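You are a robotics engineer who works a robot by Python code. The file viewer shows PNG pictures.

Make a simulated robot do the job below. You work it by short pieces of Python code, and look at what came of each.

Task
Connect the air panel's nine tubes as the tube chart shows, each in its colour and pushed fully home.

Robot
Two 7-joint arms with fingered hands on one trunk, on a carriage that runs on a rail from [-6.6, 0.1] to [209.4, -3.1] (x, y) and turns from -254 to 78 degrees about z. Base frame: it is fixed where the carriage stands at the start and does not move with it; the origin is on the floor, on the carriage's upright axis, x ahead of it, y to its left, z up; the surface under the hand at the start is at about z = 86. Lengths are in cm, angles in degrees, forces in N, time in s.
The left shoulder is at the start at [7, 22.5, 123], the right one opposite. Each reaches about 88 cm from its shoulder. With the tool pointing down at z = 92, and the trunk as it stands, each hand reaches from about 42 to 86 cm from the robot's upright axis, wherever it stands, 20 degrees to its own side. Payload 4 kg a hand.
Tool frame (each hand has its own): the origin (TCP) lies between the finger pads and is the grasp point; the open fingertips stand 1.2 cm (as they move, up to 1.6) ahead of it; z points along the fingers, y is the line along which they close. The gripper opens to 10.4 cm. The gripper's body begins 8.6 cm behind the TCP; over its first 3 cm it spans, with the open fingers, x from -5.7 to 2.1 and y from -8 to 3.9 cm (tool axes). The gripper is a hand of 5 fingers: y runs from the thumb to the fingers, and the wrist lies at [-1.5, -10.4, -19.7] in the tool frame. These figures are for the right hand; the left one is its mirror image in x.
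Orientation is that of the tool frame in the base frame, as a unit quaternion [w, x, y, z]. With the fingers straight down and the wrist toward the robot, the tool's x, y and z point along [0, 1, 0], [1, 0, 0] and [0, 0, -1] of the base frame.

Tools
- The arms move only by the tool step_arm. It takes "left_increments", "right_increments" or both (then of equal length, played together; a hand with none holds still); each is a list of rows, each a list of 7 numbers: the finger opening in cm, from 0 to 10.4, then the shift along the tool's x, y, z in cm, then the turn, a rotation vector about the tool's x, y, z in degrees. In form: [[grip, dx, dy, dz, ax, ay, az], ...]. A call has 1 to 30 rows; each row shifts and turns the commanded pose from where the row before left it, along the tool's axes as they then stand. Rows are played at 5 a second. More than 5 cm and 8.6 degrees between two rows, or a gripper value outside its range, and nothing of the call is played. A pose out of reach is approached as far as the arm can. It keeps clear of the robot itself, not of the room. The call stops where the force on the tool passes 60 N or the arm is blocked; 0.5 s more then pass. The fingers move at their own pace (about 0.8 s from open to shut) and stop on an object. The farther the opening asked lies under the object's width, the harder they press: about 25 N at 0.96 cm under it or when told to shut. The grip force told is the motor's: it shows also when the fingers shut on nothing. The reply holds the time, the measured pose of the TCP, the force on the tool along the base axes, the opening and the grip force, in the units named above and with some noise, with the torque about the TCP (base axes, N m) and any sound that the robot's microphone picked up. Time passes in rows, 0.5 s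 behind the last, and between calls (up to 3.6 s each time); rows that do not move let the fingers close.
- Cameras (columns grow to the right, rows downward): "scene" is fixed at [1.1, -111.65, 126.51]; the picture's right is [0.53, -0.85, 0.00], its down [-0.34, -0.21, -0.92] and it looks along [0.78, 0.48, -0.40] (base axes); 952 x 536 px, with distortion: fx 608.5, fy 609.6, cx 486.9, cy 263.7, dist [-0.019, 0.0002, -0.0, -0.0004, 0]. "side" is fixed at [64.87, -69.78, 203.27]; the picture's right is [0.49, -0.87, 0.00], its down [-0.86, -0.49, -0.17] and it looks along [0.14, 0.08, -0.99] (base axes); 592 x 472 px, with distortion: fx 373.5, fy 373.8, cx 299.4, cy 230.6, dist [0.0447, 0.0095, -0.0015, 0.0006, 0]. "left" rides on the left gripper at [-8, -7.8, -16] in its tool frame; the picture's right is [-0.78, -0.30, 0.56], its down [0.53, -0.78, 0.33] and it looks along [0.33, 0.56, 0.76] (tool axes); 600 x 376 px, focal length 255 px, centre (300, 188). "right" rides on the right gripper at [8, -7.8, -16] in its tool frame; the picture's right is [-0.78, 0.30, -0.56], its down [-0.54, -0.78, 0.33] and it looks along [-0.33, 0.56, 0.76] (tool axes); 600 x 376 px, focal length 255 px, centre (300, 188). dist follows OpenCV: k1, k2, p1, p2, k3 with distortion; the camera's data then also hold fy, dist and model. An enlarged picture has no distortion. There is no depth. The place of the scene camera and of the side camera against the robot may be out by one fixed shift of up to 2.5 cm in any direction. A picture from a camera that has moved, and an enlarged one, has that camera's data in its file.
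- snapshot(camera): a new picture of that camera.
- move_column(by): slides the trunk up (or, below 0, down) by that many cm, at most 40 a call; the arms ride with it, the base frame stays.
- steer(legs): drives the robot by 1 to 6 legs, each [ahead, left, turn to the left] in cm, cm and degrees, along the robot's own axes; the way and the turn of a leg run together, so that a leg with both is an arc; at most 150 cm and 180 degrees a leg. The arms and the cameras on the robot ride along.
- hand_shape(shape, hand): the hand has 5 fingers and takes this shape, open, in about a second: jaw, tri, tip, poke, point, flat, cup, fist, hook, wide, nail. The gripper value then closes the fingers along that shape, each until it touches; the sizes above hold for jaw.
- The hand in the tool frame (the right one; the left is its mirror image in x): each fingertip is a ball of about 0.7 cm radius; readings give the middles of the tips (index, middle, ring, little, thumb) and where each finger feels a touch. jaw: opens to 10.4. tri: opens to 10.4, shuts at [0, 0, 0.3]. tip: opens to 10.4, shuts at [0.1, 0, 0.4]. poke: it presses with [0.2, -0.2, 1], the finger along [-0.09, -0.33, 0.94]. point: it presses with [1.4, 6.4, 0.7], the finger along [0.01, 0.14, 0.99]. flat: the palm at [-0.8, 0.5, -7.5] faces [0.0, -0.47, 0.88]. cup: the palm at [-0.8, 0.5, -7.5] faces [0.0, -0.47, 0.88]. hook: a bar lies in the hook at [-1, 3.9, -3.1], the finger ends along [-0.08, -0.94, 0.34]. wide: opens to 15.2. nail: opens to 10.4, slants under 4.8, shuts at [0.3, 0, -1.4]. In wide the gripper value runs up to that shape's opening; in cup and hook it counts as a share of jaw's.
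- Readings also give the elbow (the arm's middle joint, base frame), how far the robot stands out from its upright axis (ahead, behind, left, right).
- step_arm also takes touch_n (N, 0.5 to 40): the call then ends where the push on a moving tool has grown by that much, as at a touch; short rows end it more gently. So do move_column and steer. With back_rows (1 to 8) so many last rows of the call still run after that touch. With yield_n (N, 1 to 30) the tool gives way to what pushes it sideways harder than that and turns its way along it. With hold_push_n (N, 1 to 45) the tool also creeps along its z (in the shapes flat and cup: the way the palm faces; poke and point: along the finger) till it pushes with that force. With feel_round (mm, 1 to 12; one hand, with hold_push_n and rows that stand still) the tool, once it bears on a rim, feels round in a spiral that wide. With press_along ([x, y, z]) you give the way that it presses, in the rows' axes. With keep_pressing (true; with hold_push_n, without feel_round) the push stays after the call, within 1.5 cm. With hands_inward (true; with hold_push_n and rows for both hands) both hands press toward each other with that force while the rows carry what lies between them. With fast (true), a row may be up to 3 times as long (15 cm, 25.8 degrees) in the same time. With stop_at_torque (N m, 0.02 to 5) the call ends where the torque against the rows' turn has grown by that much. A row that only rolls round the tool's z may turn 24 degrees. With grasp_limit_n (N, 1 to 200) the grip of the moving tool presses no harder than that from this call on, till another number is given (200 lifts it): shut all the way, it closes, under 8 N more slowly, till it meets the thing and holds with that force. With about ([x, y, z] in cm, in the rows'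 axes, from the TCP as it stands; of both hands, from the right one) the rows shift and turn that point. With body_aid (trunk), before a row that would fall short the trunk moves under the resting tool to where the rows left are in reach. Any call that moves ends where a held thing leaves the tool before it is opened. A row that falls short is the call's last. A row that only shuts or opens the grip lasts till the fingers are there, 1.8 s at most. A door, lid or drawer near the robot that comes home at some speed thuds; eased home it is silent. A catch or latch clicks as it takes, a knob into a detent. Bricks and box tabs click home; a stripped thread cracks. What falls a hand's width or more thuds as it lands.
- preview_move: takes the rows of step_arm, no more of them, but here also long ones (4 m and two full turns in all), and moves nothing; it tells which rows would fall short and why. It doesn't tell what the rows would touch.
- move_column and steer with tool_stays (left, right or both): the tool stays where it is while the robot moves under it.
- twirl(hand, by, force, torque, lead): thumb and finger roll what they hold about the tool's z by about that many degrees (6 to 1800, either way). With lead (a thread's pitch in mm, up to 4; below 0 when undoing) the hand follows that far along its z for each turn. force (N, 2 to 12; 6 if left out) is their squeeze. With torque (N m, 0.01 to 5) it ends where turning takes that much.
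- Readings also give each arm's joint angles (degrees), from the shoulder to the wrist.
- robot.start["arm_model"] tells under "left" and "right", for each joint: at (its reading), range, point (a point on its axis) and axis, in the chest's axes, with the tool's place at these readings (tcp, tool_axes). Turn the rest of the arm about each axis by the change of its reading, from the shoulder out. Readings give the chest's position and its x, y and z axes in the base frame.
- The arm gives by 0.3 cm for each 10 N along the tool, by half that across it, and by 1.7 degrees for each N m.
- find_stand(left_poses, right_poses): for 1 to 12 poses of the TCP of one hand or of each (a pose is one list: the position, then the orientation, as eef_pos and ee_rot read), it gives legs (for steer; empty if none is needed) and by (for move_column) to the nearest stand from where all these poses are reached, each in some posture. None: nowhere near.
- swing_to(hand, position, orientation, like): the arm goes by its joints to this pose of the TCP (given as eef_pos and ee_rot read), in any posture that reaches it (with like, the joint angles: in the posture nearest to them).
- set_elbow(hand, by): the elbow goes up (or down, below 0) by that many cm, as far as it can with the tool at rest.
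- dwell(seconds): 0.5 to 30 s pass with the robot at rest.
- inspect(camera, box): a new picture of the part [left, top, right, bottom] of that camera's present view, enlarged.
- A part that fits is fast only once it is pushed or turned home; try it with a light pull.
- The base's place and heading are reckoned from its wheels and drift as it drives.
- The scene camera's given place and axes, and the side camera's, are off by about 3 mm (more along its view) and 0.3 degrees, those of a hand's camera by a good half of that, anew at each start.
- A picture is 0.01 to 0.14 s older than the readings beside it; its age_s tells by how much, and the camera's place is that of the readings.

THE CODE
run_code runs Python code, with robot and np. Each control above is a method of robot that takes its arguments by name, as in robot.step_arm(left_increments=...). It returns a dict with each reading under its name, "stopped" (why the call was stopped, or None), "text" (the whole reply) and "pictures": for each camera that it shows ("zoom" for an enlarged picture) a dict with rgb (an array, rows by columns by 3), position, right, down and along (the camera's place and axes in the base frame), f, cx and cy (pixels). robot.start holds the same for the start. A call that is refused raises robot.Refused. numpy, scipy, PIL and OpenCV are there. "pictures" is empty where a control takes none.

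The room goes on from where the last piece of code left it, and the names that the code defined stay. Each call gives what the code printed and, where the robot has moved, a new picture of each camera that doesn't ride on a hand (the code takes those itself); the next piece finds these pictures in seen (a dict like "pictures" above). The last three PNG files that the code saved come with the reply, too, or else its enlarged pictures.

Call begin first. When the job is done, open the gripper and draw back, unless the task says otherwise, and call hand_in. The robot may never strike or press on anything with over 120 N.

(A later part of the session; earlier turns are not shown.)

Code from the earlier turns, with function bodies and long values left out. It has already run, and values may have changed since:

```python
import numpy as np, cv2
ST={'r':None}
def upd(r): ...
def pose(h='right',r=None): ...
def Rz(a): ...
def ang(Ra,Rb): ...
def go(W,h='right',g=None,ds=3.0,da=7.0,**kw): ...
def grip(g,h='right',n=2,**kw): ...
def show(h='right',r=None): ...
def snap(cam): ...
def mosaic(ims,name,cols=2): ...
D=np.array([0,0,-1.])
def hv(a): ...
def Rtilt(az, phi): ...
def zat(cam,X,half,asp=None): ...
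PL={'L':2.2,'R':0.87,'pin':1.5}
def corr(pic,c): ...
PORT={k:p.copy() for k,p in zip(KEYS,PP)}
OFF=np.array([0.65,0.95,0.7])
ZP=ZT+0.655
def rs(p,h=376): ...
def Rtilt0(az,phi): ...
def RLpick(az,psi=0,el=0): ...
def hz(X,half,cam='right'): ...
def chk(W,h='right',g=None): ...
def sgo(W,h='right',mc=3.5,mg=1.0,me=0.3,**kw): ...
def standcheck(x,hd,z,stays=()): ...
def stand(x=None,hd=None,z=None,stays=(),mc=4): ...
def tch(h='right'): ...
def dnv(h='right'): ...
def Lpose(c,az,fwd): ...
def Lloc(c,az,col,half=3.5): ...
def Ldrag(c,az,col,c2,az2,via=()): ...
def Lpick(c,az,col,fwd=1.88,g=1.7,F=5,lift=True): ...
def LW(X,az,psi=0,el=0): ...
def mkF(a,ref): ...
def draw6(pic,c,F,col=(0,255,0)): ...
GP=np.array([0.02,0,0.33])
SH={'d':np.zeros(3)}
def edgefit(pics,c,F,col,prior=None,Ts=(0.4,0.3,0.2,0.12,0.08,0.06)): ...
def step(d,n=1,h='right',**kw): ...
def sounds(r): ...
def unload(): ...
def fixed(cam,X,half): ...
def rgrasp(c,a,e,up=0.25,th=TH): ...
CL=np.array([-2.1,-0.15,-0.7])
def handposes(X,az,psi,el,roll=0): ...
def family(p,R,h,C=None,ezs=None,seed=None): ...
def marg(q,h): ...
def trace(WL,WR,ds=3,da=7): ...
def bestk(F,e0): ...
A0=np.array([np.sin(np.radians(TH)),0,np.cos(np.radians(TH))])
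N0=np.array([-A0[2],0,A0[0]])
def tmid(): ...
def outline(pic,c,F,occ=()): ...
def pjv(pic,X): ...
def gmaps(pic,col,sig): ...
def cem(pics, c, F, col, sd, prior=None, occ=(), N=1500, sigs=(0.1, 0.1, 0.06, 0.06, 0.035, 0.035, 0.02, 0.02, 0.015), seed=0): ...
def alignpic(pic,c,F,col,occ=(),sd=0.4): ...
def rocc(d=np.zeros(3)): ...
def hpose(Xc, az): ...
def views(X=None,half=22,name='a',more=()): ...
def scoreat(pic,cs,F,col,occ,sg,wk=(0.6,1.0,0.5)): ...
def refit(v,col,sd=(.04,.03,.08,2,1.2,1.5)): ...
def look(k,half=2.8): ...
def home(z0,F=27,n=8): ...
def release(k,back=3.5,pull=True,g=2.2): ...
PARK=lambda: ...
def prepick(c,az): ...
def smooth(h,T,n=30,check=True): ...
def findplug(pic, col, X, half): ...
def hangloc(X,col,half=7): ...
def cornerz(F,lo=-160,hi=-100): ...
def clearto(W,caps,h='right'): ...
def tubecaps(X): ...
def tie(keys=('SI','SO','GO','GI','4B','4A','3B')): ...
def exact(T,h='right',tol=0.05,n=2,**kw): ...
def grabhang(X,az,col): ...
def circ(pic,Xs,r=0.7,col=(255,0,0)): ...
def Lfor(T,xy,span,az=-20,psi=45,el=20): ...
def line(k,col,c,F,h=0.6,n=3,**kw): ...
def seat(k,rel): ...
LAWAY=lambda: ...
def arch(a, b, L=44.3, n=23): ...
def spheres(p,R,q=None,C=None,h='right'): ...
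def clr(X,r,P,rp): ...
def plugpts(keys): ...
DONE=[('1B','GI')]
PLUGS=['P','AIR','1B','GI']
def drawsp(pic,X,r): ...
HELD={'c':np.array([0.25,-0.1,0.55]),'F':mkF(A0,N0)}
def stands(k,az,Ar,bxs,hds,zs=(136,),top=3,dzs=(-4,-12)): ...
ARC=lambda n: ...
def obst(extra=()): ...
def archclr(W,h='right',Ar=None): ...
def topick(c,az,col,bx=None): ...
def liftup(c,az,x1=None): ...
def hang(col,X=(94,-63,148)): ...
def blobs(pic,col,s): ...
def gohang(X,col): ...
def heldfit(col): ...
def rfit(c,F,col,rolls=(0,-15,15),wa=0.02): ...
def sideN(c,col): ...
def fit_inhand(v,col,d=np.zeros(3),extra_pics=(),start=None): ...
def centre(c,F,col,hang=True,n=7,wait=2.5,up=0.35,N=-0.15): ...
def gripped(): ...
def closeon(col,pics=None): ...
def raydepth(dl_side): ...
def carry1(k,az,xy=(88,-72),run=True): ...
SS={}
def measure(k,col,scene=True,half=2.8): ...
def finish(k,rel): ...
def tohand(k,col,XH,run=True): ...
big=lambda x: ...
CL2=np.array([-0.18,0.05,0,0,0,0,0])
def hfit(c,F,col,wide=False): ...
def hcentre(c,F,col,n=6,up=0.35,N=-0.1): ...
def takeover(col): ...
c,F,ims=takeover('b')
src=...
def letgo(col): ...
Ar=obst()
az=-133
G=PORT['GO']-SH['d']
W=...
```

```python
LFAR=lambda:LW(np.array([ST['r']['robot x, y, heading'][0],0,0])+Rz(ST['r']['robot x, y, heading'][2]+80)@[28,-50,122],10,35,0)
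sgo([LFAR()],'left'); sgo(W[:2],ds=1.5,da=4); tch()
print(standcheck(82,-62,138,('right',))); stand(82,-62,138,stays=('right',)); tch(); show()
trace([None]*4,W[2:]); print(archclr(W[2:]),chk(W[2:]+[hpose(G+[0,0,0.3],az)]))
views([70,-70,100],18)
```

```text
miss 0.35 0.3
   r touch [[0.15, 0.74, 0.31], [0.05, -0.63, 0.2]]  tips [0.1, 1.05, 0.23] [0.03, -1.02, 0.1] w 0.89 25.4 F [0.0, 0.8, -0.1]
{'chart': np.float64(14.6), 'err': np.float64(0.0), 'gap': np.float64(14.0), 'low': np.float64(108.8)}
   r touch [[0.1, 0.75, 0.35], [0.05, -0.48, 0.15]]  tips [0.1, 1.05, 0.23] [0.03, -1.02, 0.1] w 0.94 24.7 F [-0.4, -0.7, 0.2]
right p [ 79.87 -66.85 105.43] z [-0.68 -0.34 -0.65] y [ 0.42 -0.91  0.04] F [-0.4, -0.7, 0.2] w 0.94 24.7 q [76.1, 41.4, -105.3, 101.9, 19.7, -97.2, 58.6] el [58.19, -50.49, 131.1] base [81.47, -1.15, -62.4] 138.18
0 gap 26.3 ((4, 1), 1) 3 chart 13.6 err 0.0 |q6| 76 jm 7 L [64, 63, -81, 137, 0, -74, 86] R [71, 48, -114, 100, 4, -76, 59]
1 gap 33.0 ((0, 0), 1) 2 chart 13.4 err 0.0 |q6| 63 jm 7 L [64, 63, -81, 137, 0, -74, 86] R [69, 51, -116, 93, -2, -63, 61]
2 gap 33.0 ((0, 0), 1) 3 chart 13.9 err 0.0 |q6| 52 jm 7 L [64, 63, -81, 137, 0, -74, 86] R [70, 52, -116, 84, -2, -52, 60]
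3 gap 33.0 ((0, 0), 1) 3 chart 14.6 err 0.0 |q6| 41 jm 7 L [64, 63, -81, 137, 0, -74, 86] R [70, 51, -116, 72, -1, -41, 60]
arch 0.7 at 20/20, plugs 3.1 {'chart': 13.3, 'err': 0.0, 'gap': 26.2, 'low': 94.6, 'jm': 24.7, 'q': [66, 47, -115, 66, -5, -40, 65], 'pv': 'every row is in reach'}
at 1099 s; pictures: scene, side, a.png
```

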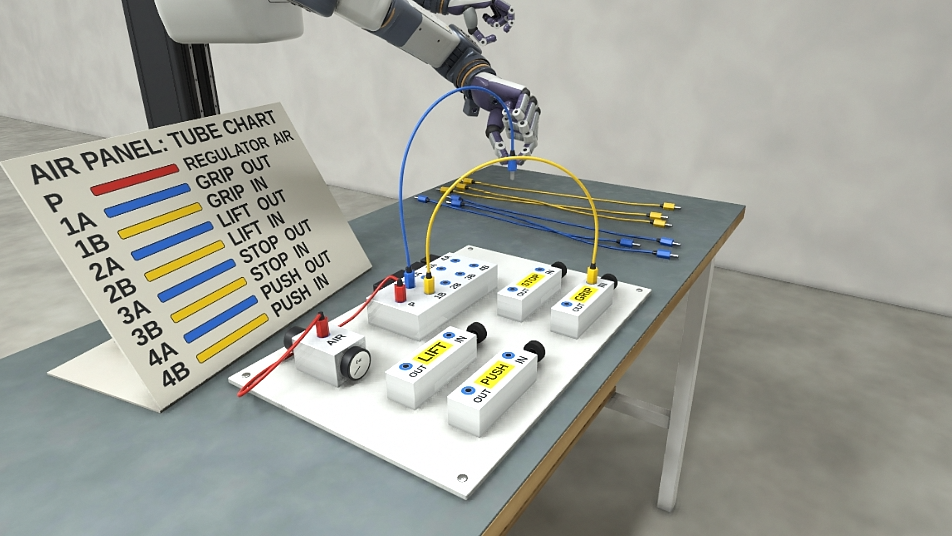

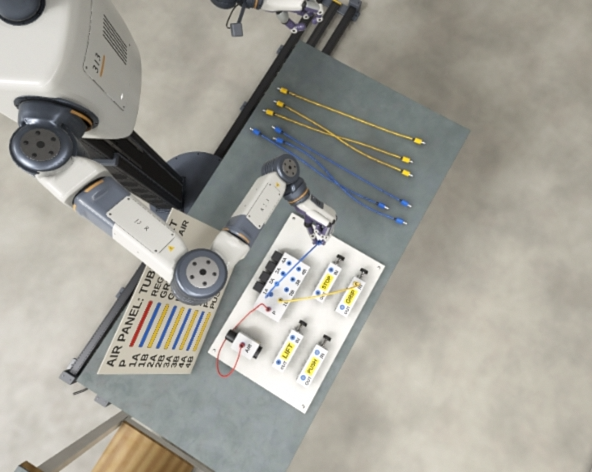

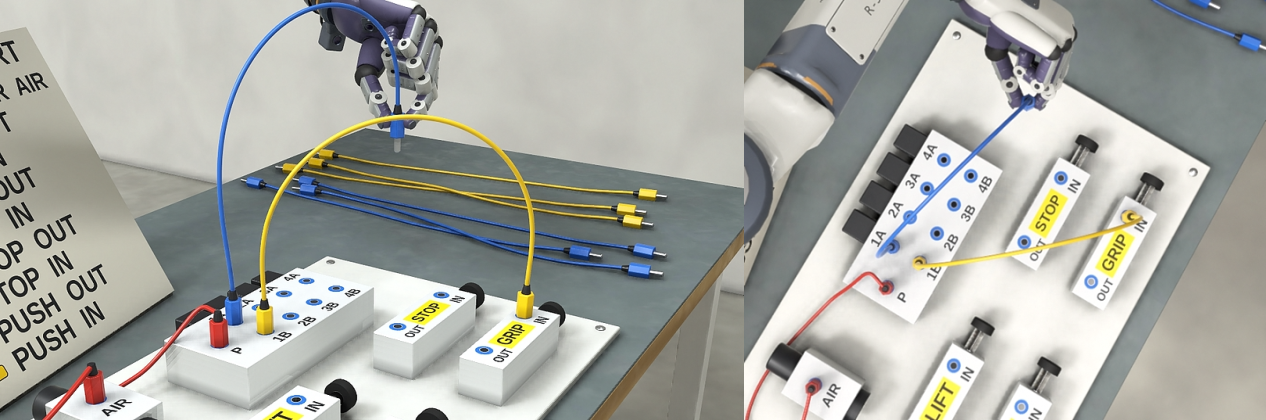

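```python
sgo(W[2:4],ds=1.2,da=4); a1=fixed('scene',[68,-72,100],15); r=sgo(W[4:],ds=0.8,da=3,touch_n=5); upd(robot.dwell(seconds=1.5)); tch()
rel,c,F,ims=measure('GO','b'); views([68,-72,100],16,more=ims)
```

```text
r touch [[0.11, 0.78, 0.35], [0.02, -0.52, 0.24]]  tips [0.1, 1.05, 0.23] [0.03, -1.02, 0.1] w 0.94 25.6 F [0.04, -0.16, 0.0]
GO tip-port [-0.01 -0.12  0.76] axis [-0.01  0.01 -1.  ] rings ['GO'] d [-0.15  0.07 -0.1 ] t 0.28 lat 0.0 margin 31.1 in-hand [0.38 0.12 0.43] [ 0.76 -0.04  0.65] [[0.36, 0.63, 0.44]]
at 1109 s; pictures: scene, side, a.png
```

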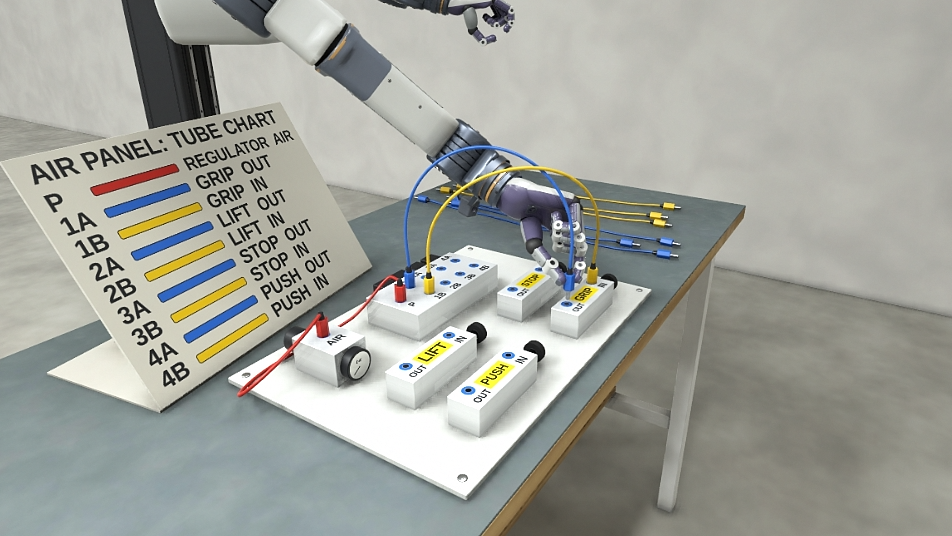

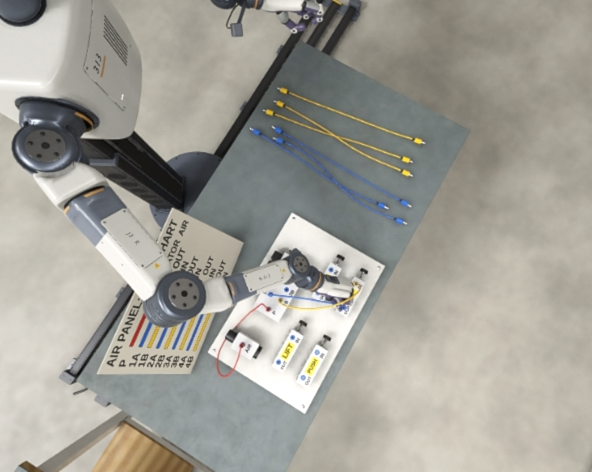

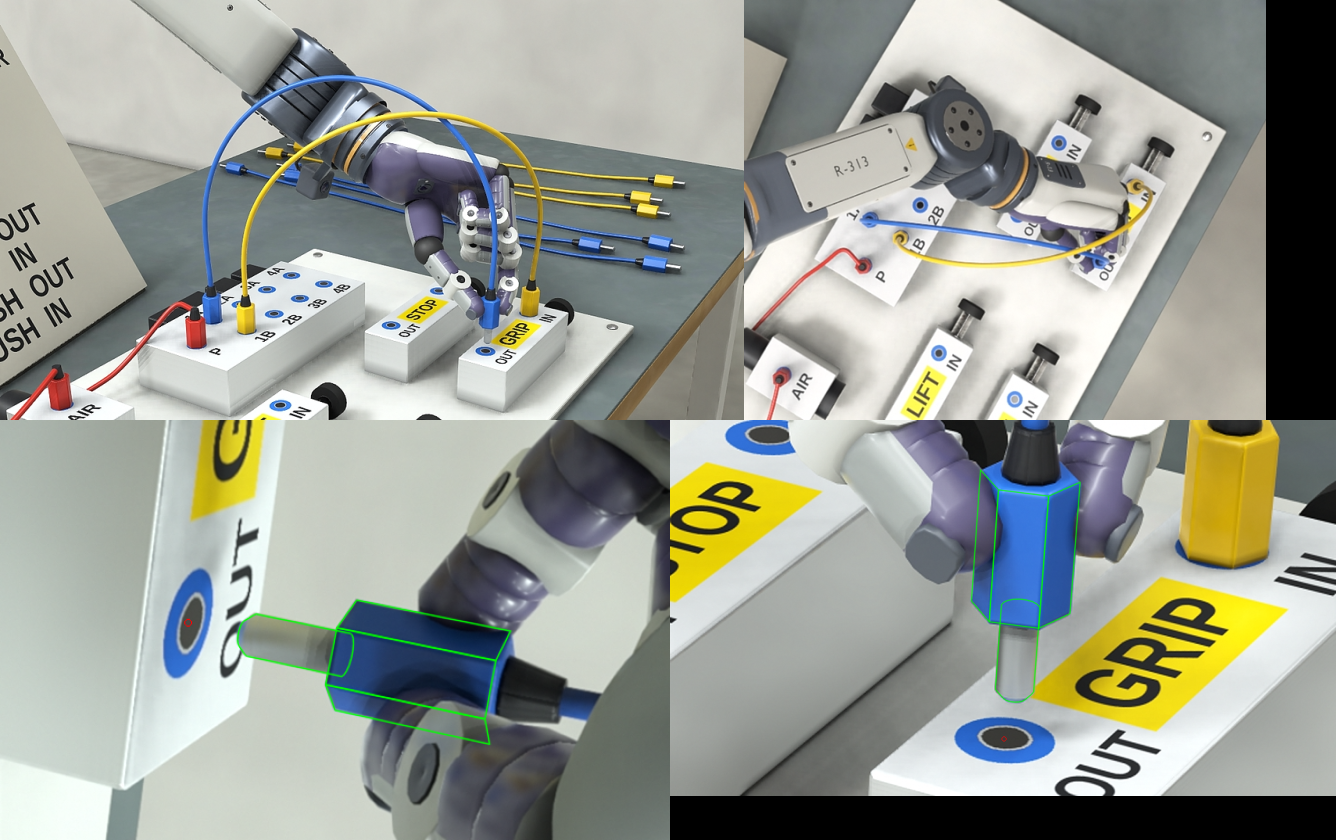

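```python
ok,z0=finish('GO',rel); mosaic(look('GO'),'a')
```

```text
STOPPED: stopped in row 10 (right hand): the force on the tool changed by as much as was asked; the commanded pose now lies on the row's line, as far along as the tool got
depth 0.68 [1.4, 0.3, 0.8]
depth 1.09 [0.5, 1.8, 6.6] {} []
   r touch [[0.0, 0.68, 0.25], [-0.01, -0.49, 0.23]]  tips [0.1, 1.05, 0.23] [-0.29, -1.07, 0.13] w 0.95 25.0 F [0.28, 0.67, 5.28]
push 27 depth 1.95 [0.2, 5.2, 22.6] []
   r touch [[0.04, 0.69, 0.3], [-0.9, -0.49, 0.08]]  tips [0.1, 1.05, 0.23] [-0.95, -0.82, 0.13] w 0.94 25.1 F [-0.4, 3.64, 19.22]
[1.77 2.13 1.45]
at 1122 s; pictures: scene, side, a.png
```

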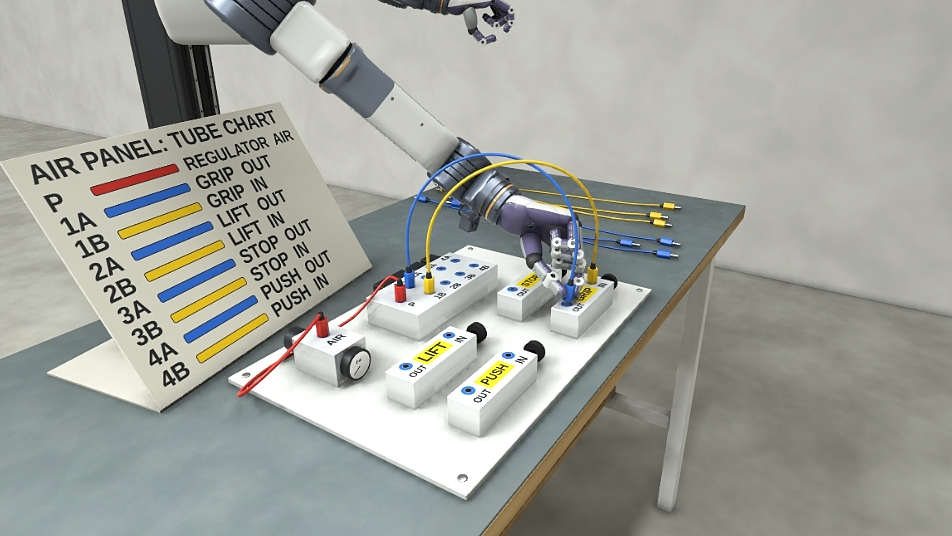

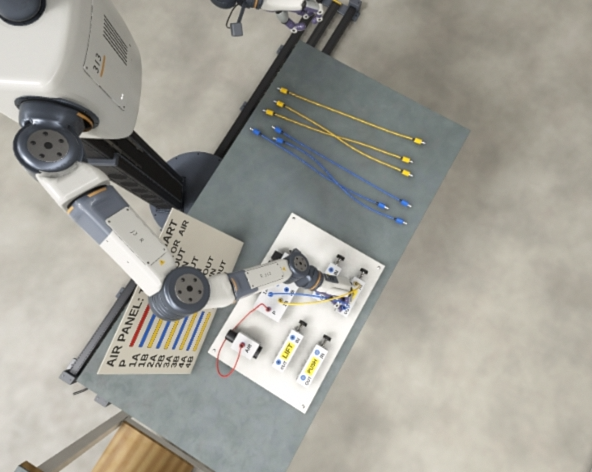

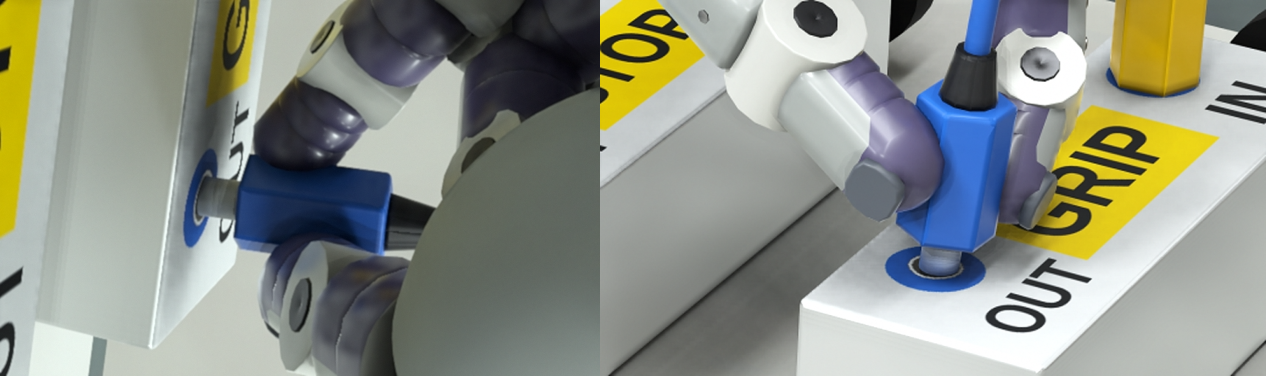

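```python
src='''
def portfit(k,col,dep=0.9):
    upd(robot.dwell(seconds=0.7)); X=PORT[k]+[0,0,PL['L']/2+PL['pin']-dep]; p,R=pose(); d=SH['d']
    v=hz(X-d-[0,0,0.5],2.8); v['position']=v['position']+d; s=zat('scene',X-OFF,2.8); s['position']=s['position']+SS[k]
    def prior(cs,G):
        a=G[:,:,2]; m=cs+a*((cs[:,2]-PORT[k][2])/-a[:,2])[:,None]; return ((m[:,:2]-PORT[k][:2])**2).sum(1)/0.07**2
    c,F,sc=cem([v,s],X,mkF(D,R@N0),col,[.25,.25,.3,7,7,12],prior,rocc(d),sigs=(0.2,0.15,0.1,0.1,0.06,0.06,0.035,0.035,0.02,0.02))
    gap=c[2]-PL['L']/2-PORT[k][2]; print(k,'gap',round(gap,2),'axis',F[:,2],'in tool',R.T@(c-d-p),sc)
    return c-d,F,gap,[draw6(v,c,F),rs(draw6(s,c,F))]
'''
open('lib8.py','a').write(src); exec(src)
grip(1.9,n=3); tch(); c,F,gap,ims=portfit('GO','b'); mosaic(ims,'a')
```

```text
r touch None  tips [0.13, 1.63, 0.36] [0.04, -1.65, 0.26] w 2.16 0.0 F [0.35, 0.36, 0.42]
GO gap 0.7 axis [ 0.01  0.05 -1.  ] in tool [-0.47 -0.05 -0.23] [[0.67, 0.16, 0.08], [0.85, 0.08, 0.47]]
at 1125 s; pictures: scene, side, a.png
```

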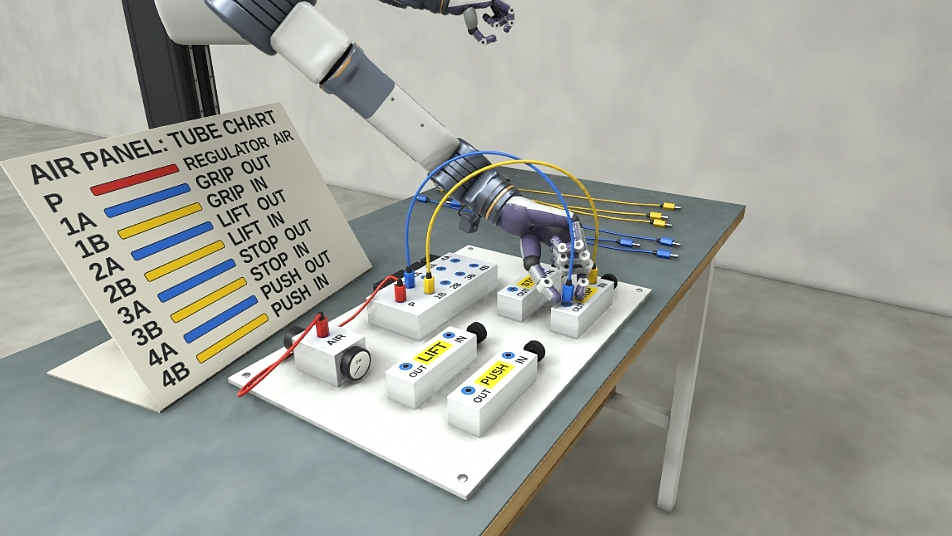

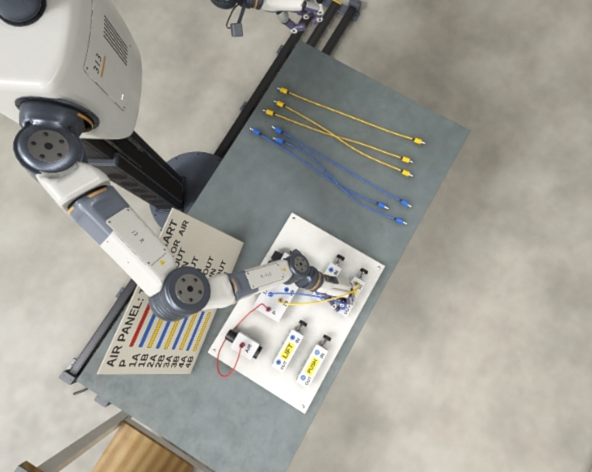

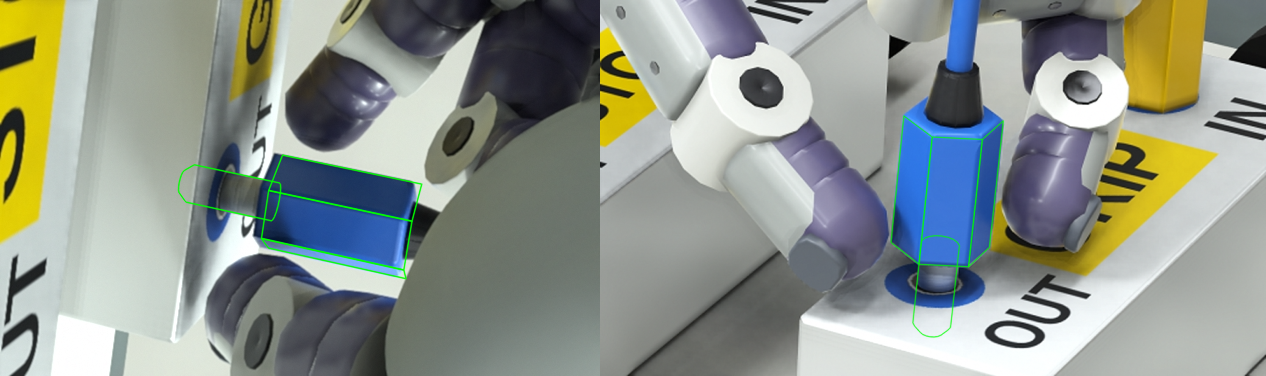

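```python
src='''
def toboot(k,c,F,col,up=1.75):
    p,R=pose(); a=F[:,2]; T=c-a*up-R@(GP+[0.05,0,0]-N0*0.03)
    step([0,0,T[2]-p[2]],n=4); exact((T,R),n=2); p,R=pose(); print('boot offset',R.T@(c-a*up-p)-GP)
    grip(1.4); grip(0,n=2,grasp_limit_n=4); tch(); grip(0,n=2,grasp_limit_n=12); tch()
'''
open('lib8.py','a').write(src); exec(src)
toboot('GO',c,F,'b'); X=PORT['GO']+[0,0,2.2]
mosaic([hz(X-SH['d'],2.8),rs(fixed('scene',X,2.8)),rs(fixed('side',X,2.8))],'a',cols=3)
```

```text
boot offset [ 0.19  0.02 -0.03]
   r touch [[0.17, 0.1, 0.52], [0.07, -0.5, 0.41]]  tips [0.2, 0.57, 0.43] [0.01, -1.13, 0.29] w 0.04 4.4 F [0.29, 0.17, 0.52]
   r touch [[0.29, 0.08, 0.51], [0.18, -0.55, 0.44]]  tips [0.22, 0.54, 0.42] [-0.03, -1.03, 0.3] w 0.08 12.3 F [0.55, -0.45, 0.99]
at 1132 s; pictures: scene, side, a.png
```

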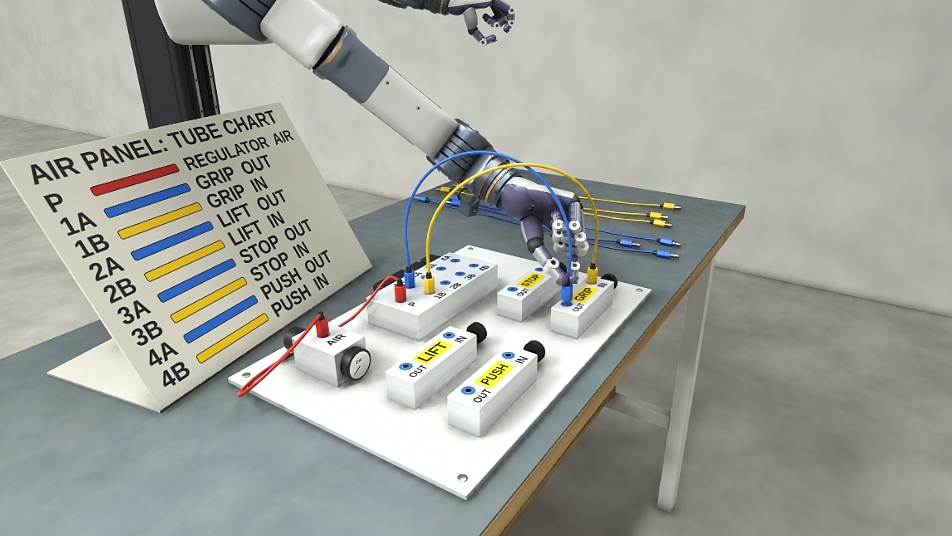

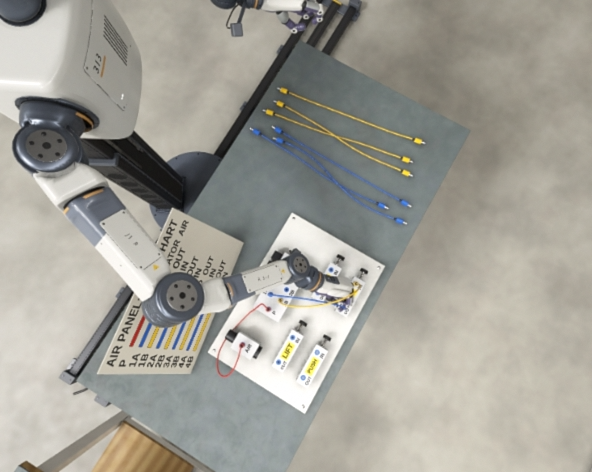

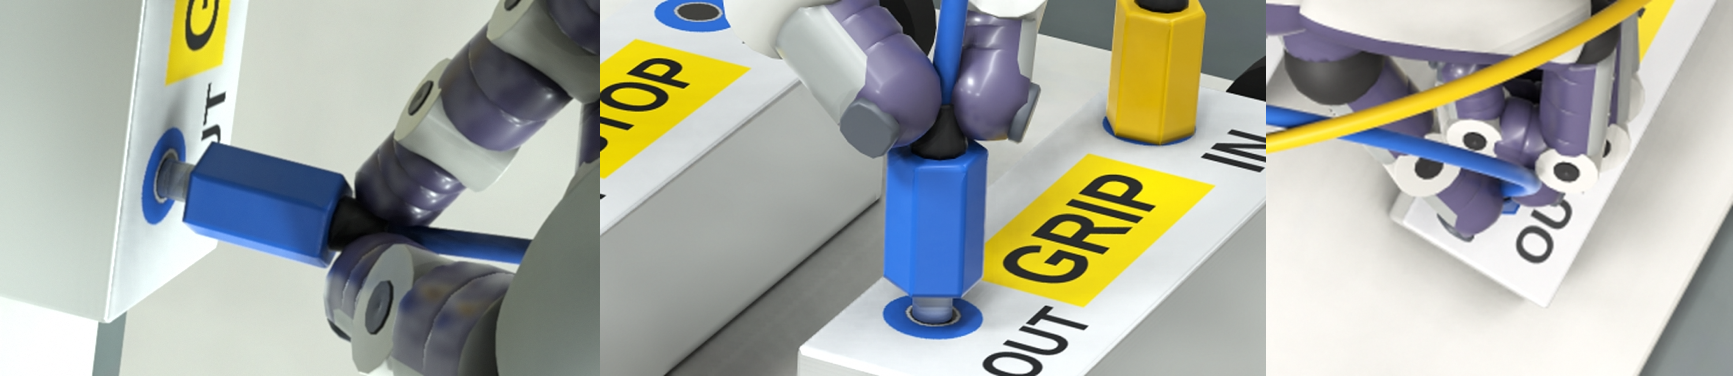

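```python
grip(0,n=2,grasp_limit_n=22); z1=pose()[0][2]
r=upd(robot.step_arm(right_increments=[[0]*7]*8,hold_push_n=12,press_along=dnv())); print(z1-pose()[0][2],r['right_ft_force'],sounds(r)); tch(); a1=[hz(X-SH['d'],2.8),rs(fixed('scene',X,2.8))]
ok=home(z1); tch(); a2=[hz(X-SH['d'],2.8),rs(fixed('scene',X,2.8))]; print(unload()); mosaic(a1+a2,'a')
```

```text
0.30000000000001137 [0.5, -0.7, 10.8] []
   r touch [[0.27, 0.17, 0.49], [-0.04, -0.44, 0.27]]  tips [0.17, 0.51, 0.44] [-0.07, -0.89, 0.31] w 0.01 22.0 F [0.75, -0.5, 8.31]
push 27 depth 1.25 [2.0, 3.3, 23.9] ['heard: snap']
   r touch [[0.19, 0.28, 0.48], [-0.54, -0.4, 0.24]]  tips [0.07, 0.5, 0.36] [-0.66, -0.9, 0.1] w 0.01 22.0 F [1.8, 1.5, 18.47]
[4.06 0.95 3.47]
at 1144 s; pictures: scene, side, a.png
```

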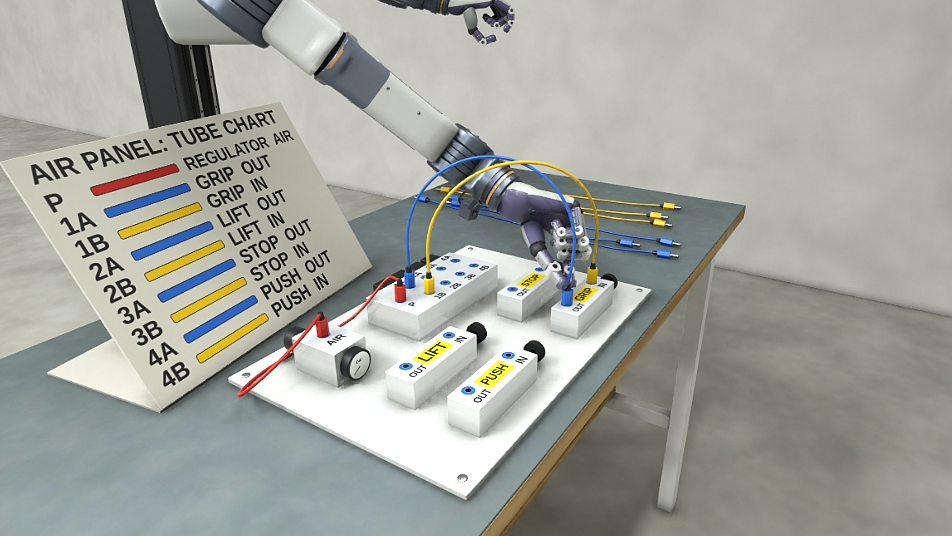

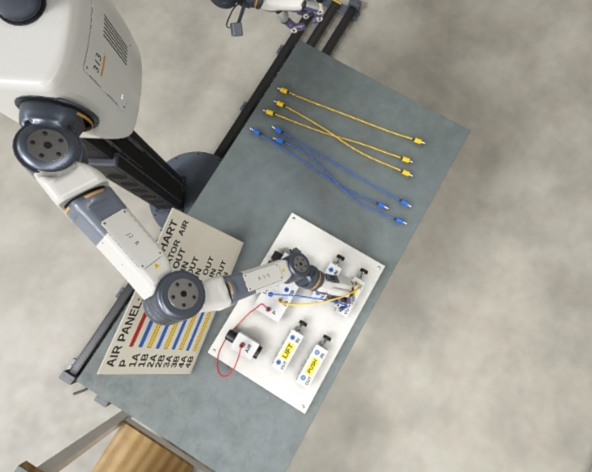

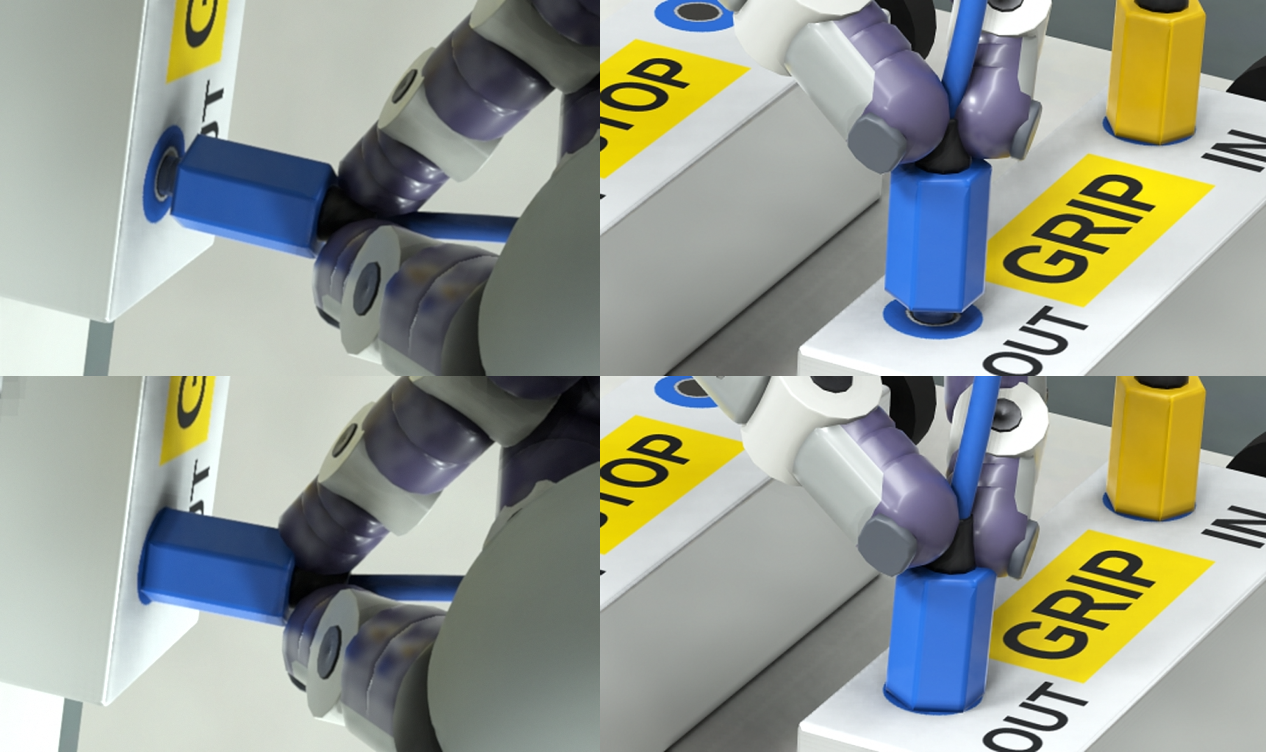

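```python
grip(2.0,n=2); upd(robot.dwell(seconds=0.5)); p,R=pose()
Wb=[(p-hv(-133)*2+[0,0,0.3],R),(p-hv(-120)*7+[0,0,0.5],R),(p-hv(-120)*13+[1,0,1.5],R),(p-hv(-120)*13+[5,2,10],R)]
print(archclr(Wb)); r=sgo(Wb[:3],ds=1.0,touch_n=4); sgo(Wb[3:]); DONE.append(('1A','GO')); PLUGS.append('GO'); upd(robot.dwell(seconds=1.5))
views([66,-72,100],16,more=[fixed('scene',PORT['GO']+[2,0,1.4],3.2),fixed('scene',PORT['1A']+[0,-1,1.4],3.2)]); show()
```

```text
arch 0.3 at 2/18, plugs 2.3
miss 0.33 0.7
right p [ 80.03 -68.75 103.59] z [-0.49 -0.57 -0.66] y [ 0.73 -0.68  0.04] F [-0.03, 0.12, 0.16] w 2.05 0.0 q [73.9, 51.2, -106.6, 107.0, 7.0, -75.2, 49.0] el [52.56, -48.82, 131.13] base [81.47, -1.15, -62.4] 137.81
at 1155 s; pictures: scene, side, a.png
```

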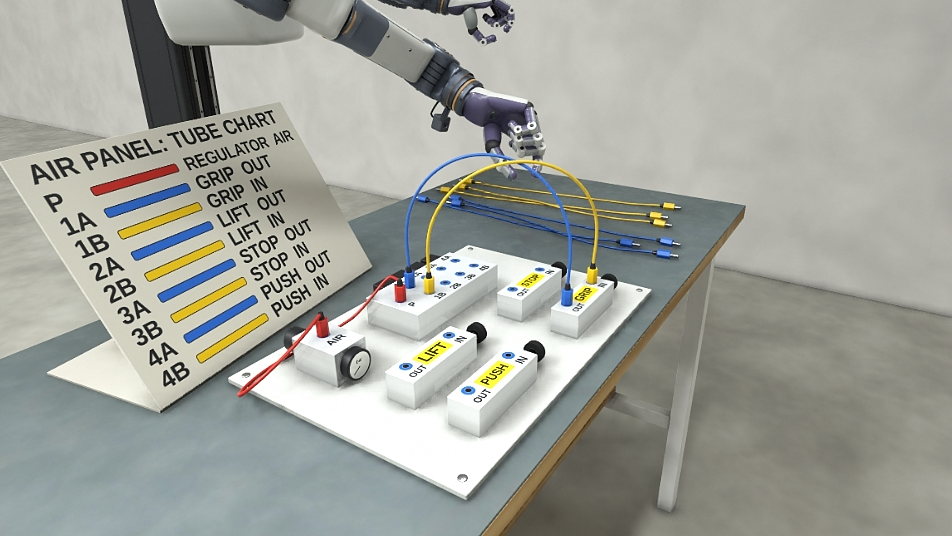

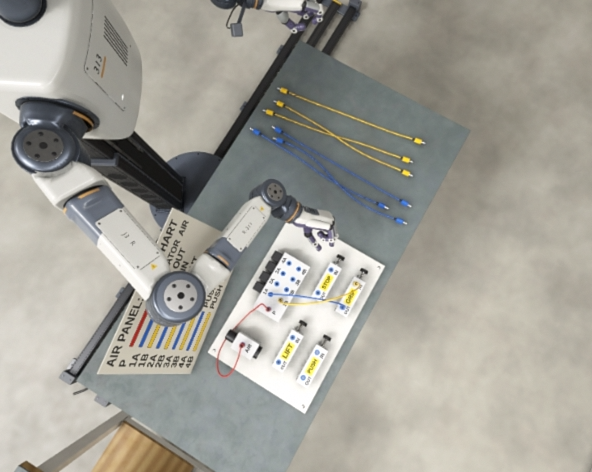

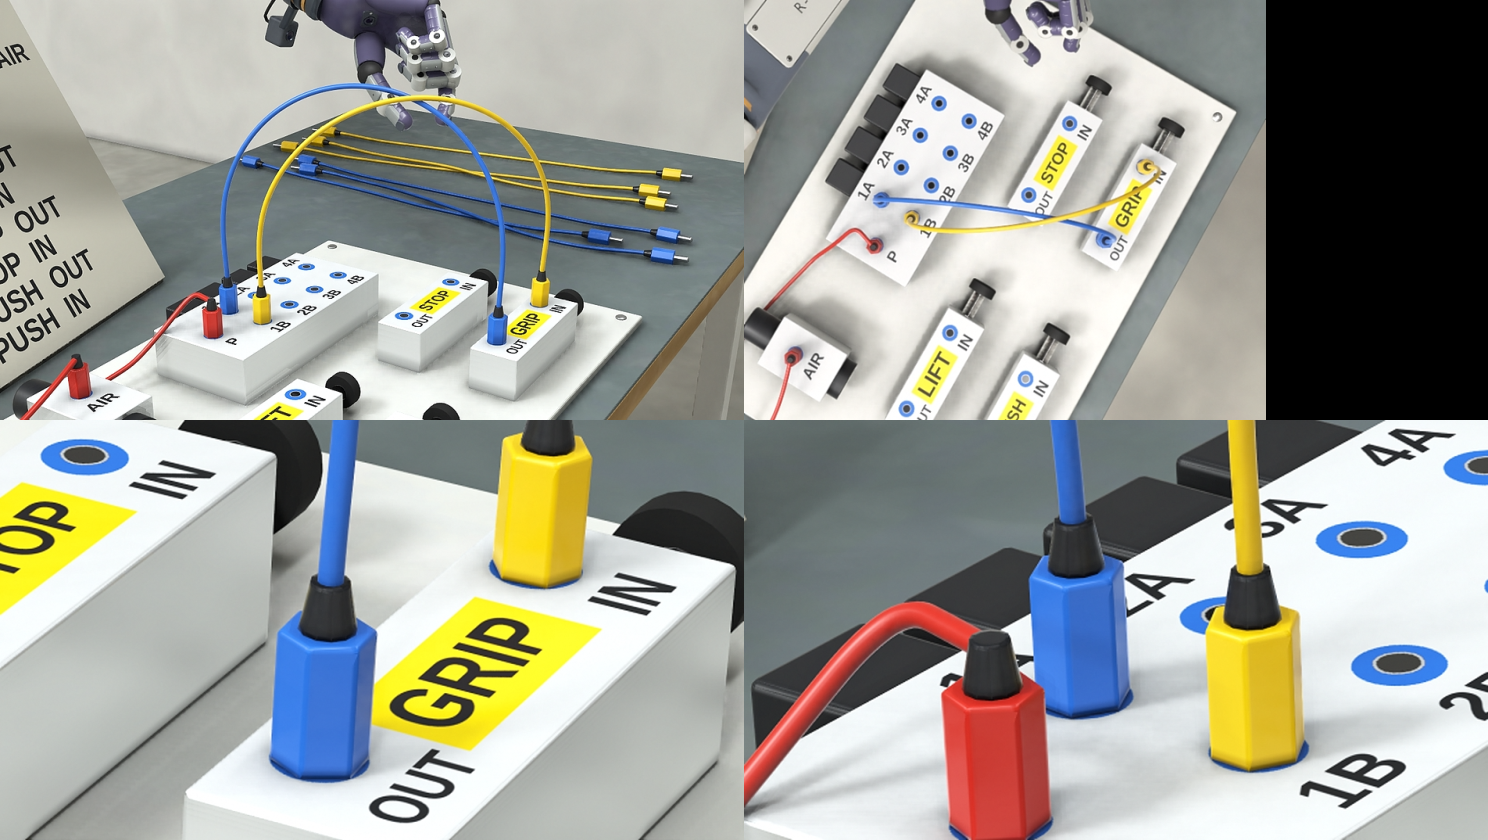

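```python
p,R=pose(); sgo([(p+[0,3,19],R)],g=2.6)
def park():
    bx,by,bh=ST['r']['robot x, y, heading']; Q=Rz(bh+80); T=(np.array([bx,0,0])+Q@[-42,-63,125],Q@Rtilt(-165,50)); print(archclr([T])); sgo([T],g=2.6)
park(); stand(z=140); print(stand(82,-80,140))
cY=np.array([121.65,-31.05,ZP]); W=[(np.array([cY[0]-3,-46,108.]),RLpick(45,10)),(np.array([cY[0],cY[1]-4,101.]),RLpick(75)),(np.array([cY[0],cY[1]+2,95.]),RLpick(90))]
trace(W,[None]*3); print(chk(W+[Lpose(cY,90,1.88)],'left'))
```

```text
arch 12.9 at 10/14, plugs 29.9
{'chart': np.float64(21.5), 'err': 0, 'gap': np.float64(33.0), 'low': np.float64(120.8)}
0 gap 33.0 ((0, 0), 1) 7 chart 22.1 err 0.0 |q6| 78 jm 8 L [56, 56, -79, 124, 19, -95, 101] R [91, 80, -90, 115, 33, -78, 19]
1 gap 33.0 ((0, 0), 1) 5 chart 22.1 err 0.0 |q6| 78 jm 11 L [43, 62, -76, 126, 27, -104, 128] R [91, 80, -90, 115, 33, -78, 19]
2 gap 33.0 ((0, 0), 1) 3 chart 22.1 err 0.0 |q6| 78 jm 10 L [34, 60, -78, 123, 25, -105, 146] R [91, 80, -90, 115, 33, -78, 19]
{'chart': 33.5, 'err': 0.0, 'gap': 33.0, 'low': 91.3, 'jm': 8.2, 'q': [29, 53, -82, 107, 18, -94, 148], 'pv': 'every row is in reach'}
at 1162 s; pictures: scene, side
```

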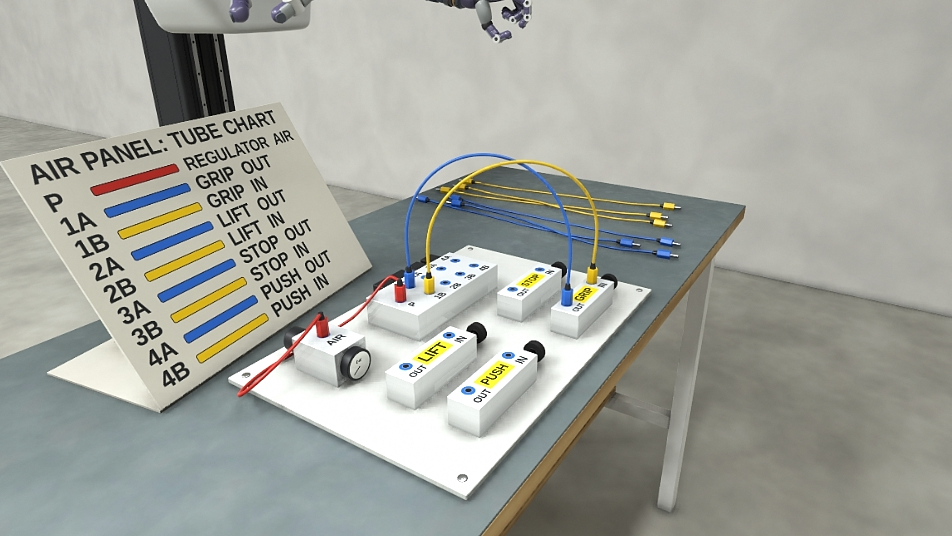

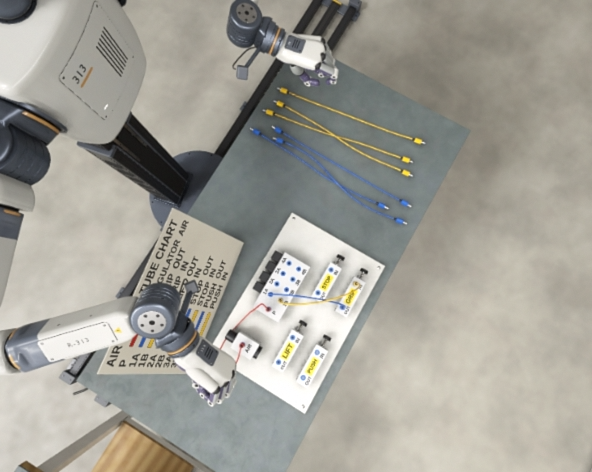

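```python
stand(76); sgo(W,'left',g=1.7); c,az,v=Lloc(cY,90,'y'); show('left')
c,az,v2=Ldrag(c,az,'y',c+[4.2,-0.6,0],az); mosaic([v,v2,snap('left')],'a')
```

```text
located [121.63 -31.42  86.61] 97.2 0.022
left p [121.59 -29.1   94.95] z [-0.   -0.01 -1.  ] y [ 1. -0. -0.] F [-0.5, 0.8, 0.1] w 1.79 0.0 q [36.8, 68.4, -80.4, 119.9, 27.1, -94.7, 141.7] el [131.55, -7.05, 128.73] base [75.8, -1.19, -79.7] 140.08
located [121.59 -31.41  86.61] 97.4 0.022
located [125.75 -31.7   86.61] 89.6 0.019
at 1177 s; pictures: scene, side, a.png
```

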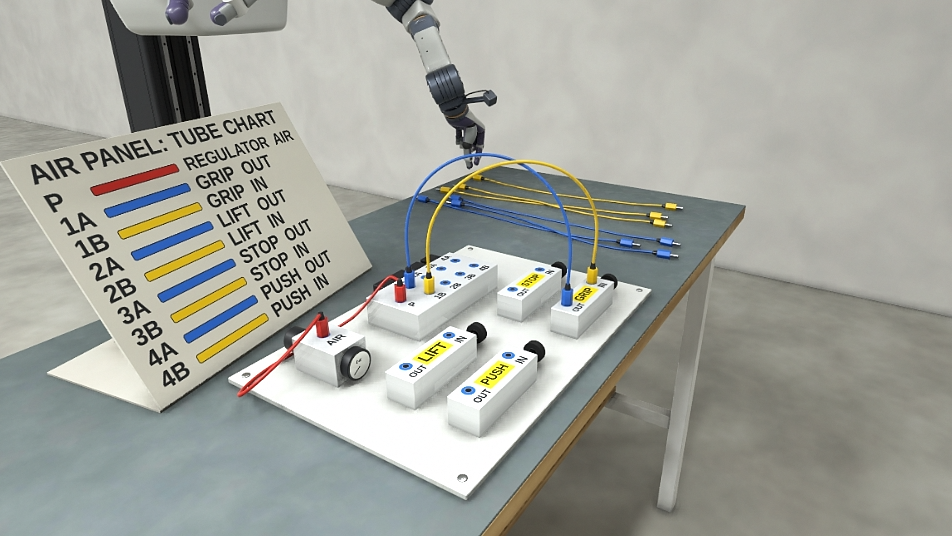

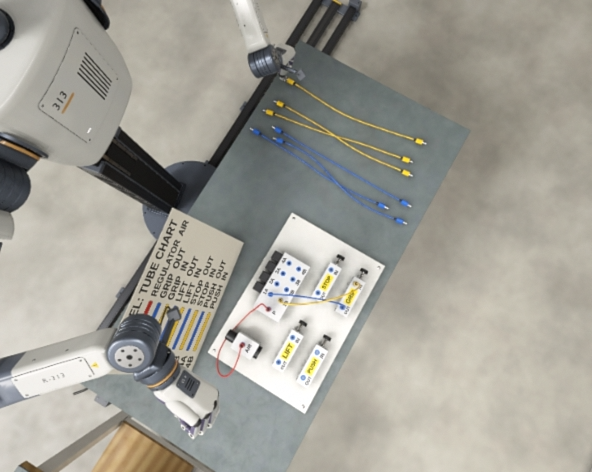

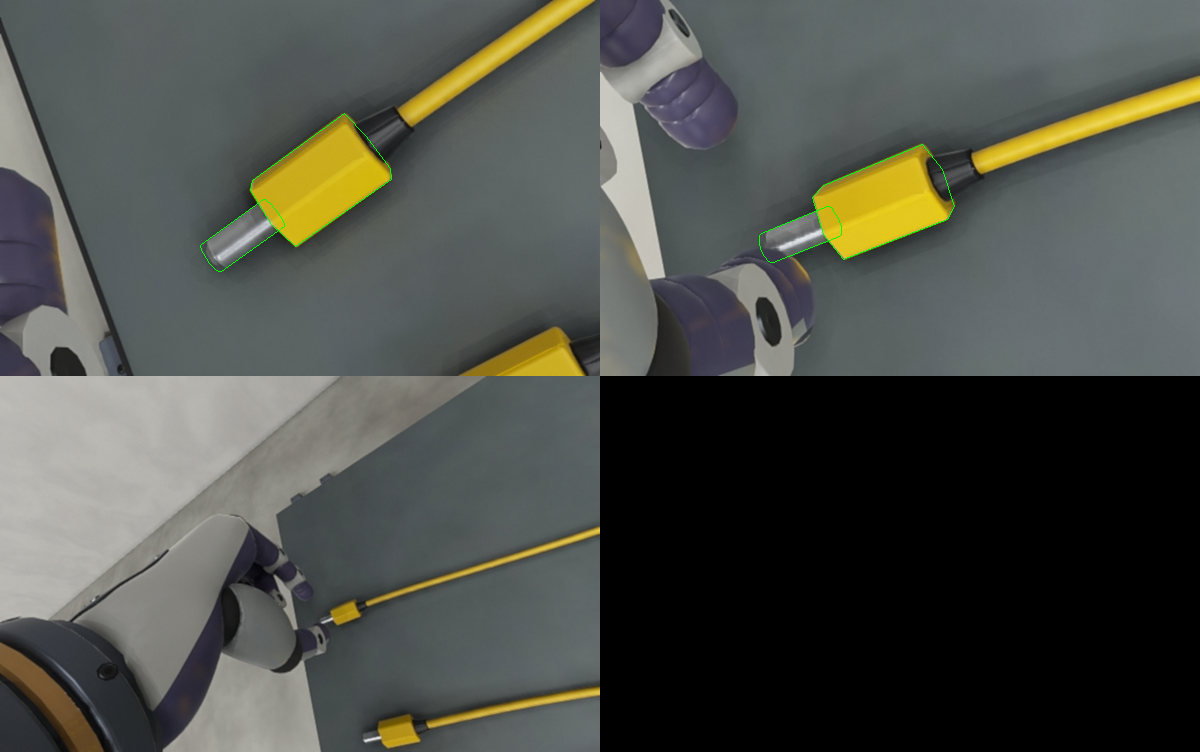

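```python
def lheld():
    t=ST['r'].get('left_touch'); return bool(t and t[0] and t[4] and abs(t[0][1]-t[4][1])<0.8)
v1=Lpick(c,az,'y'); p,R=pose('left'); l0=hz(p+R@CL,2.8,'left'); mosaic([v1,l0],'a')
if lheld():
    liftup(c,az,130); a1=fixed('side',[122,-60,90],24); Y,P_=hang('y'); p,R=pose('left'); mosaic([rs(a1)]+[rs(x) for x in P_]+[hz(p+R@CL,2.8,'left')],'b')
```

```text
located [125.66 -31.64  86.61] 89.5 0.017
STOPPED: stopped in row 7 (left hand): the force on the tool changed by as much as was asked; the commanded pose now lies on the row's line, as far along as the tool got
dz -0.03
   l touch [[-0.61, 1.22, -0.72], None]  tips [-0.28, 1.61, -1.46] [-0.31, -1.61, -1.49] w 1.72 0.1 F [-0.03, 0.12, 2.14]
   l touch [[-0.65, 0.52, -1.18], [-0.34, -0.53, -1.55]]  tips [-0.42, 0.52, -1.43] [-0.17, -1.18, -1.62] w 0.39 5.2 F [0.58, 0.0, 2.15]
   l touch [[-0.33, 0.09, -1.35], [-0.36, -0.53, -1.39]]  tips [-0.54, 0.74, -1.29] [-0.36, -1.13, -1.61] w 0.33 4.6 F [-0.8, -0.4, 0.5]
   l touch [[-0.39, 0.12, -1.32], [-0.31, -0.5, -1.42]]  tips [-0.54, 0.54, -1.45] [-0.16, -0.91, -1.62] w 0.0 15.4 F [0.46, -0.05, -0.11]
miss 0.52 0.8
   l touch [[-0.37, 0.03, -1.21], [-0.34, -0.48, -1.17]]  tips [-0.47, 0.38, -1.51] [-0.34, -0.89, -1.53] w 0.0 14.9 F [0.3, 0.2, -0.8]
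{'chart': np.float64(21.9), 'err': np.float64(0.0), 'gap': np.float64(33.0), 'low': np.float64(126.3)}
   l touch [[-0.33, 0.03, -1.16], [-0.44, -0.5, -1.24]]  tips [-0.47, 0.38, -1.51] [-0.34, -0.89, -1.53] w 0.0 14.7 F [-0.5, -0.2, -0.2]
   l touch [[-0.27, 0.07, -1.06], [-0.37, -0.49, -1.21]]  tips [-0.38, 0.46, -1.33] [-0.34, -0.89, -1.53] w 0.0 15.2 F [-0.3, 0.4, -1.1]
[ 88.53 -62.54 100.34]
[ 88.53 -62.54 100.34]
[ 88.53 -62.54 100.34]
[ 88.53 -62.54 100.34]
at 1227 s; pictures: scene, side, a.png, b.png
```

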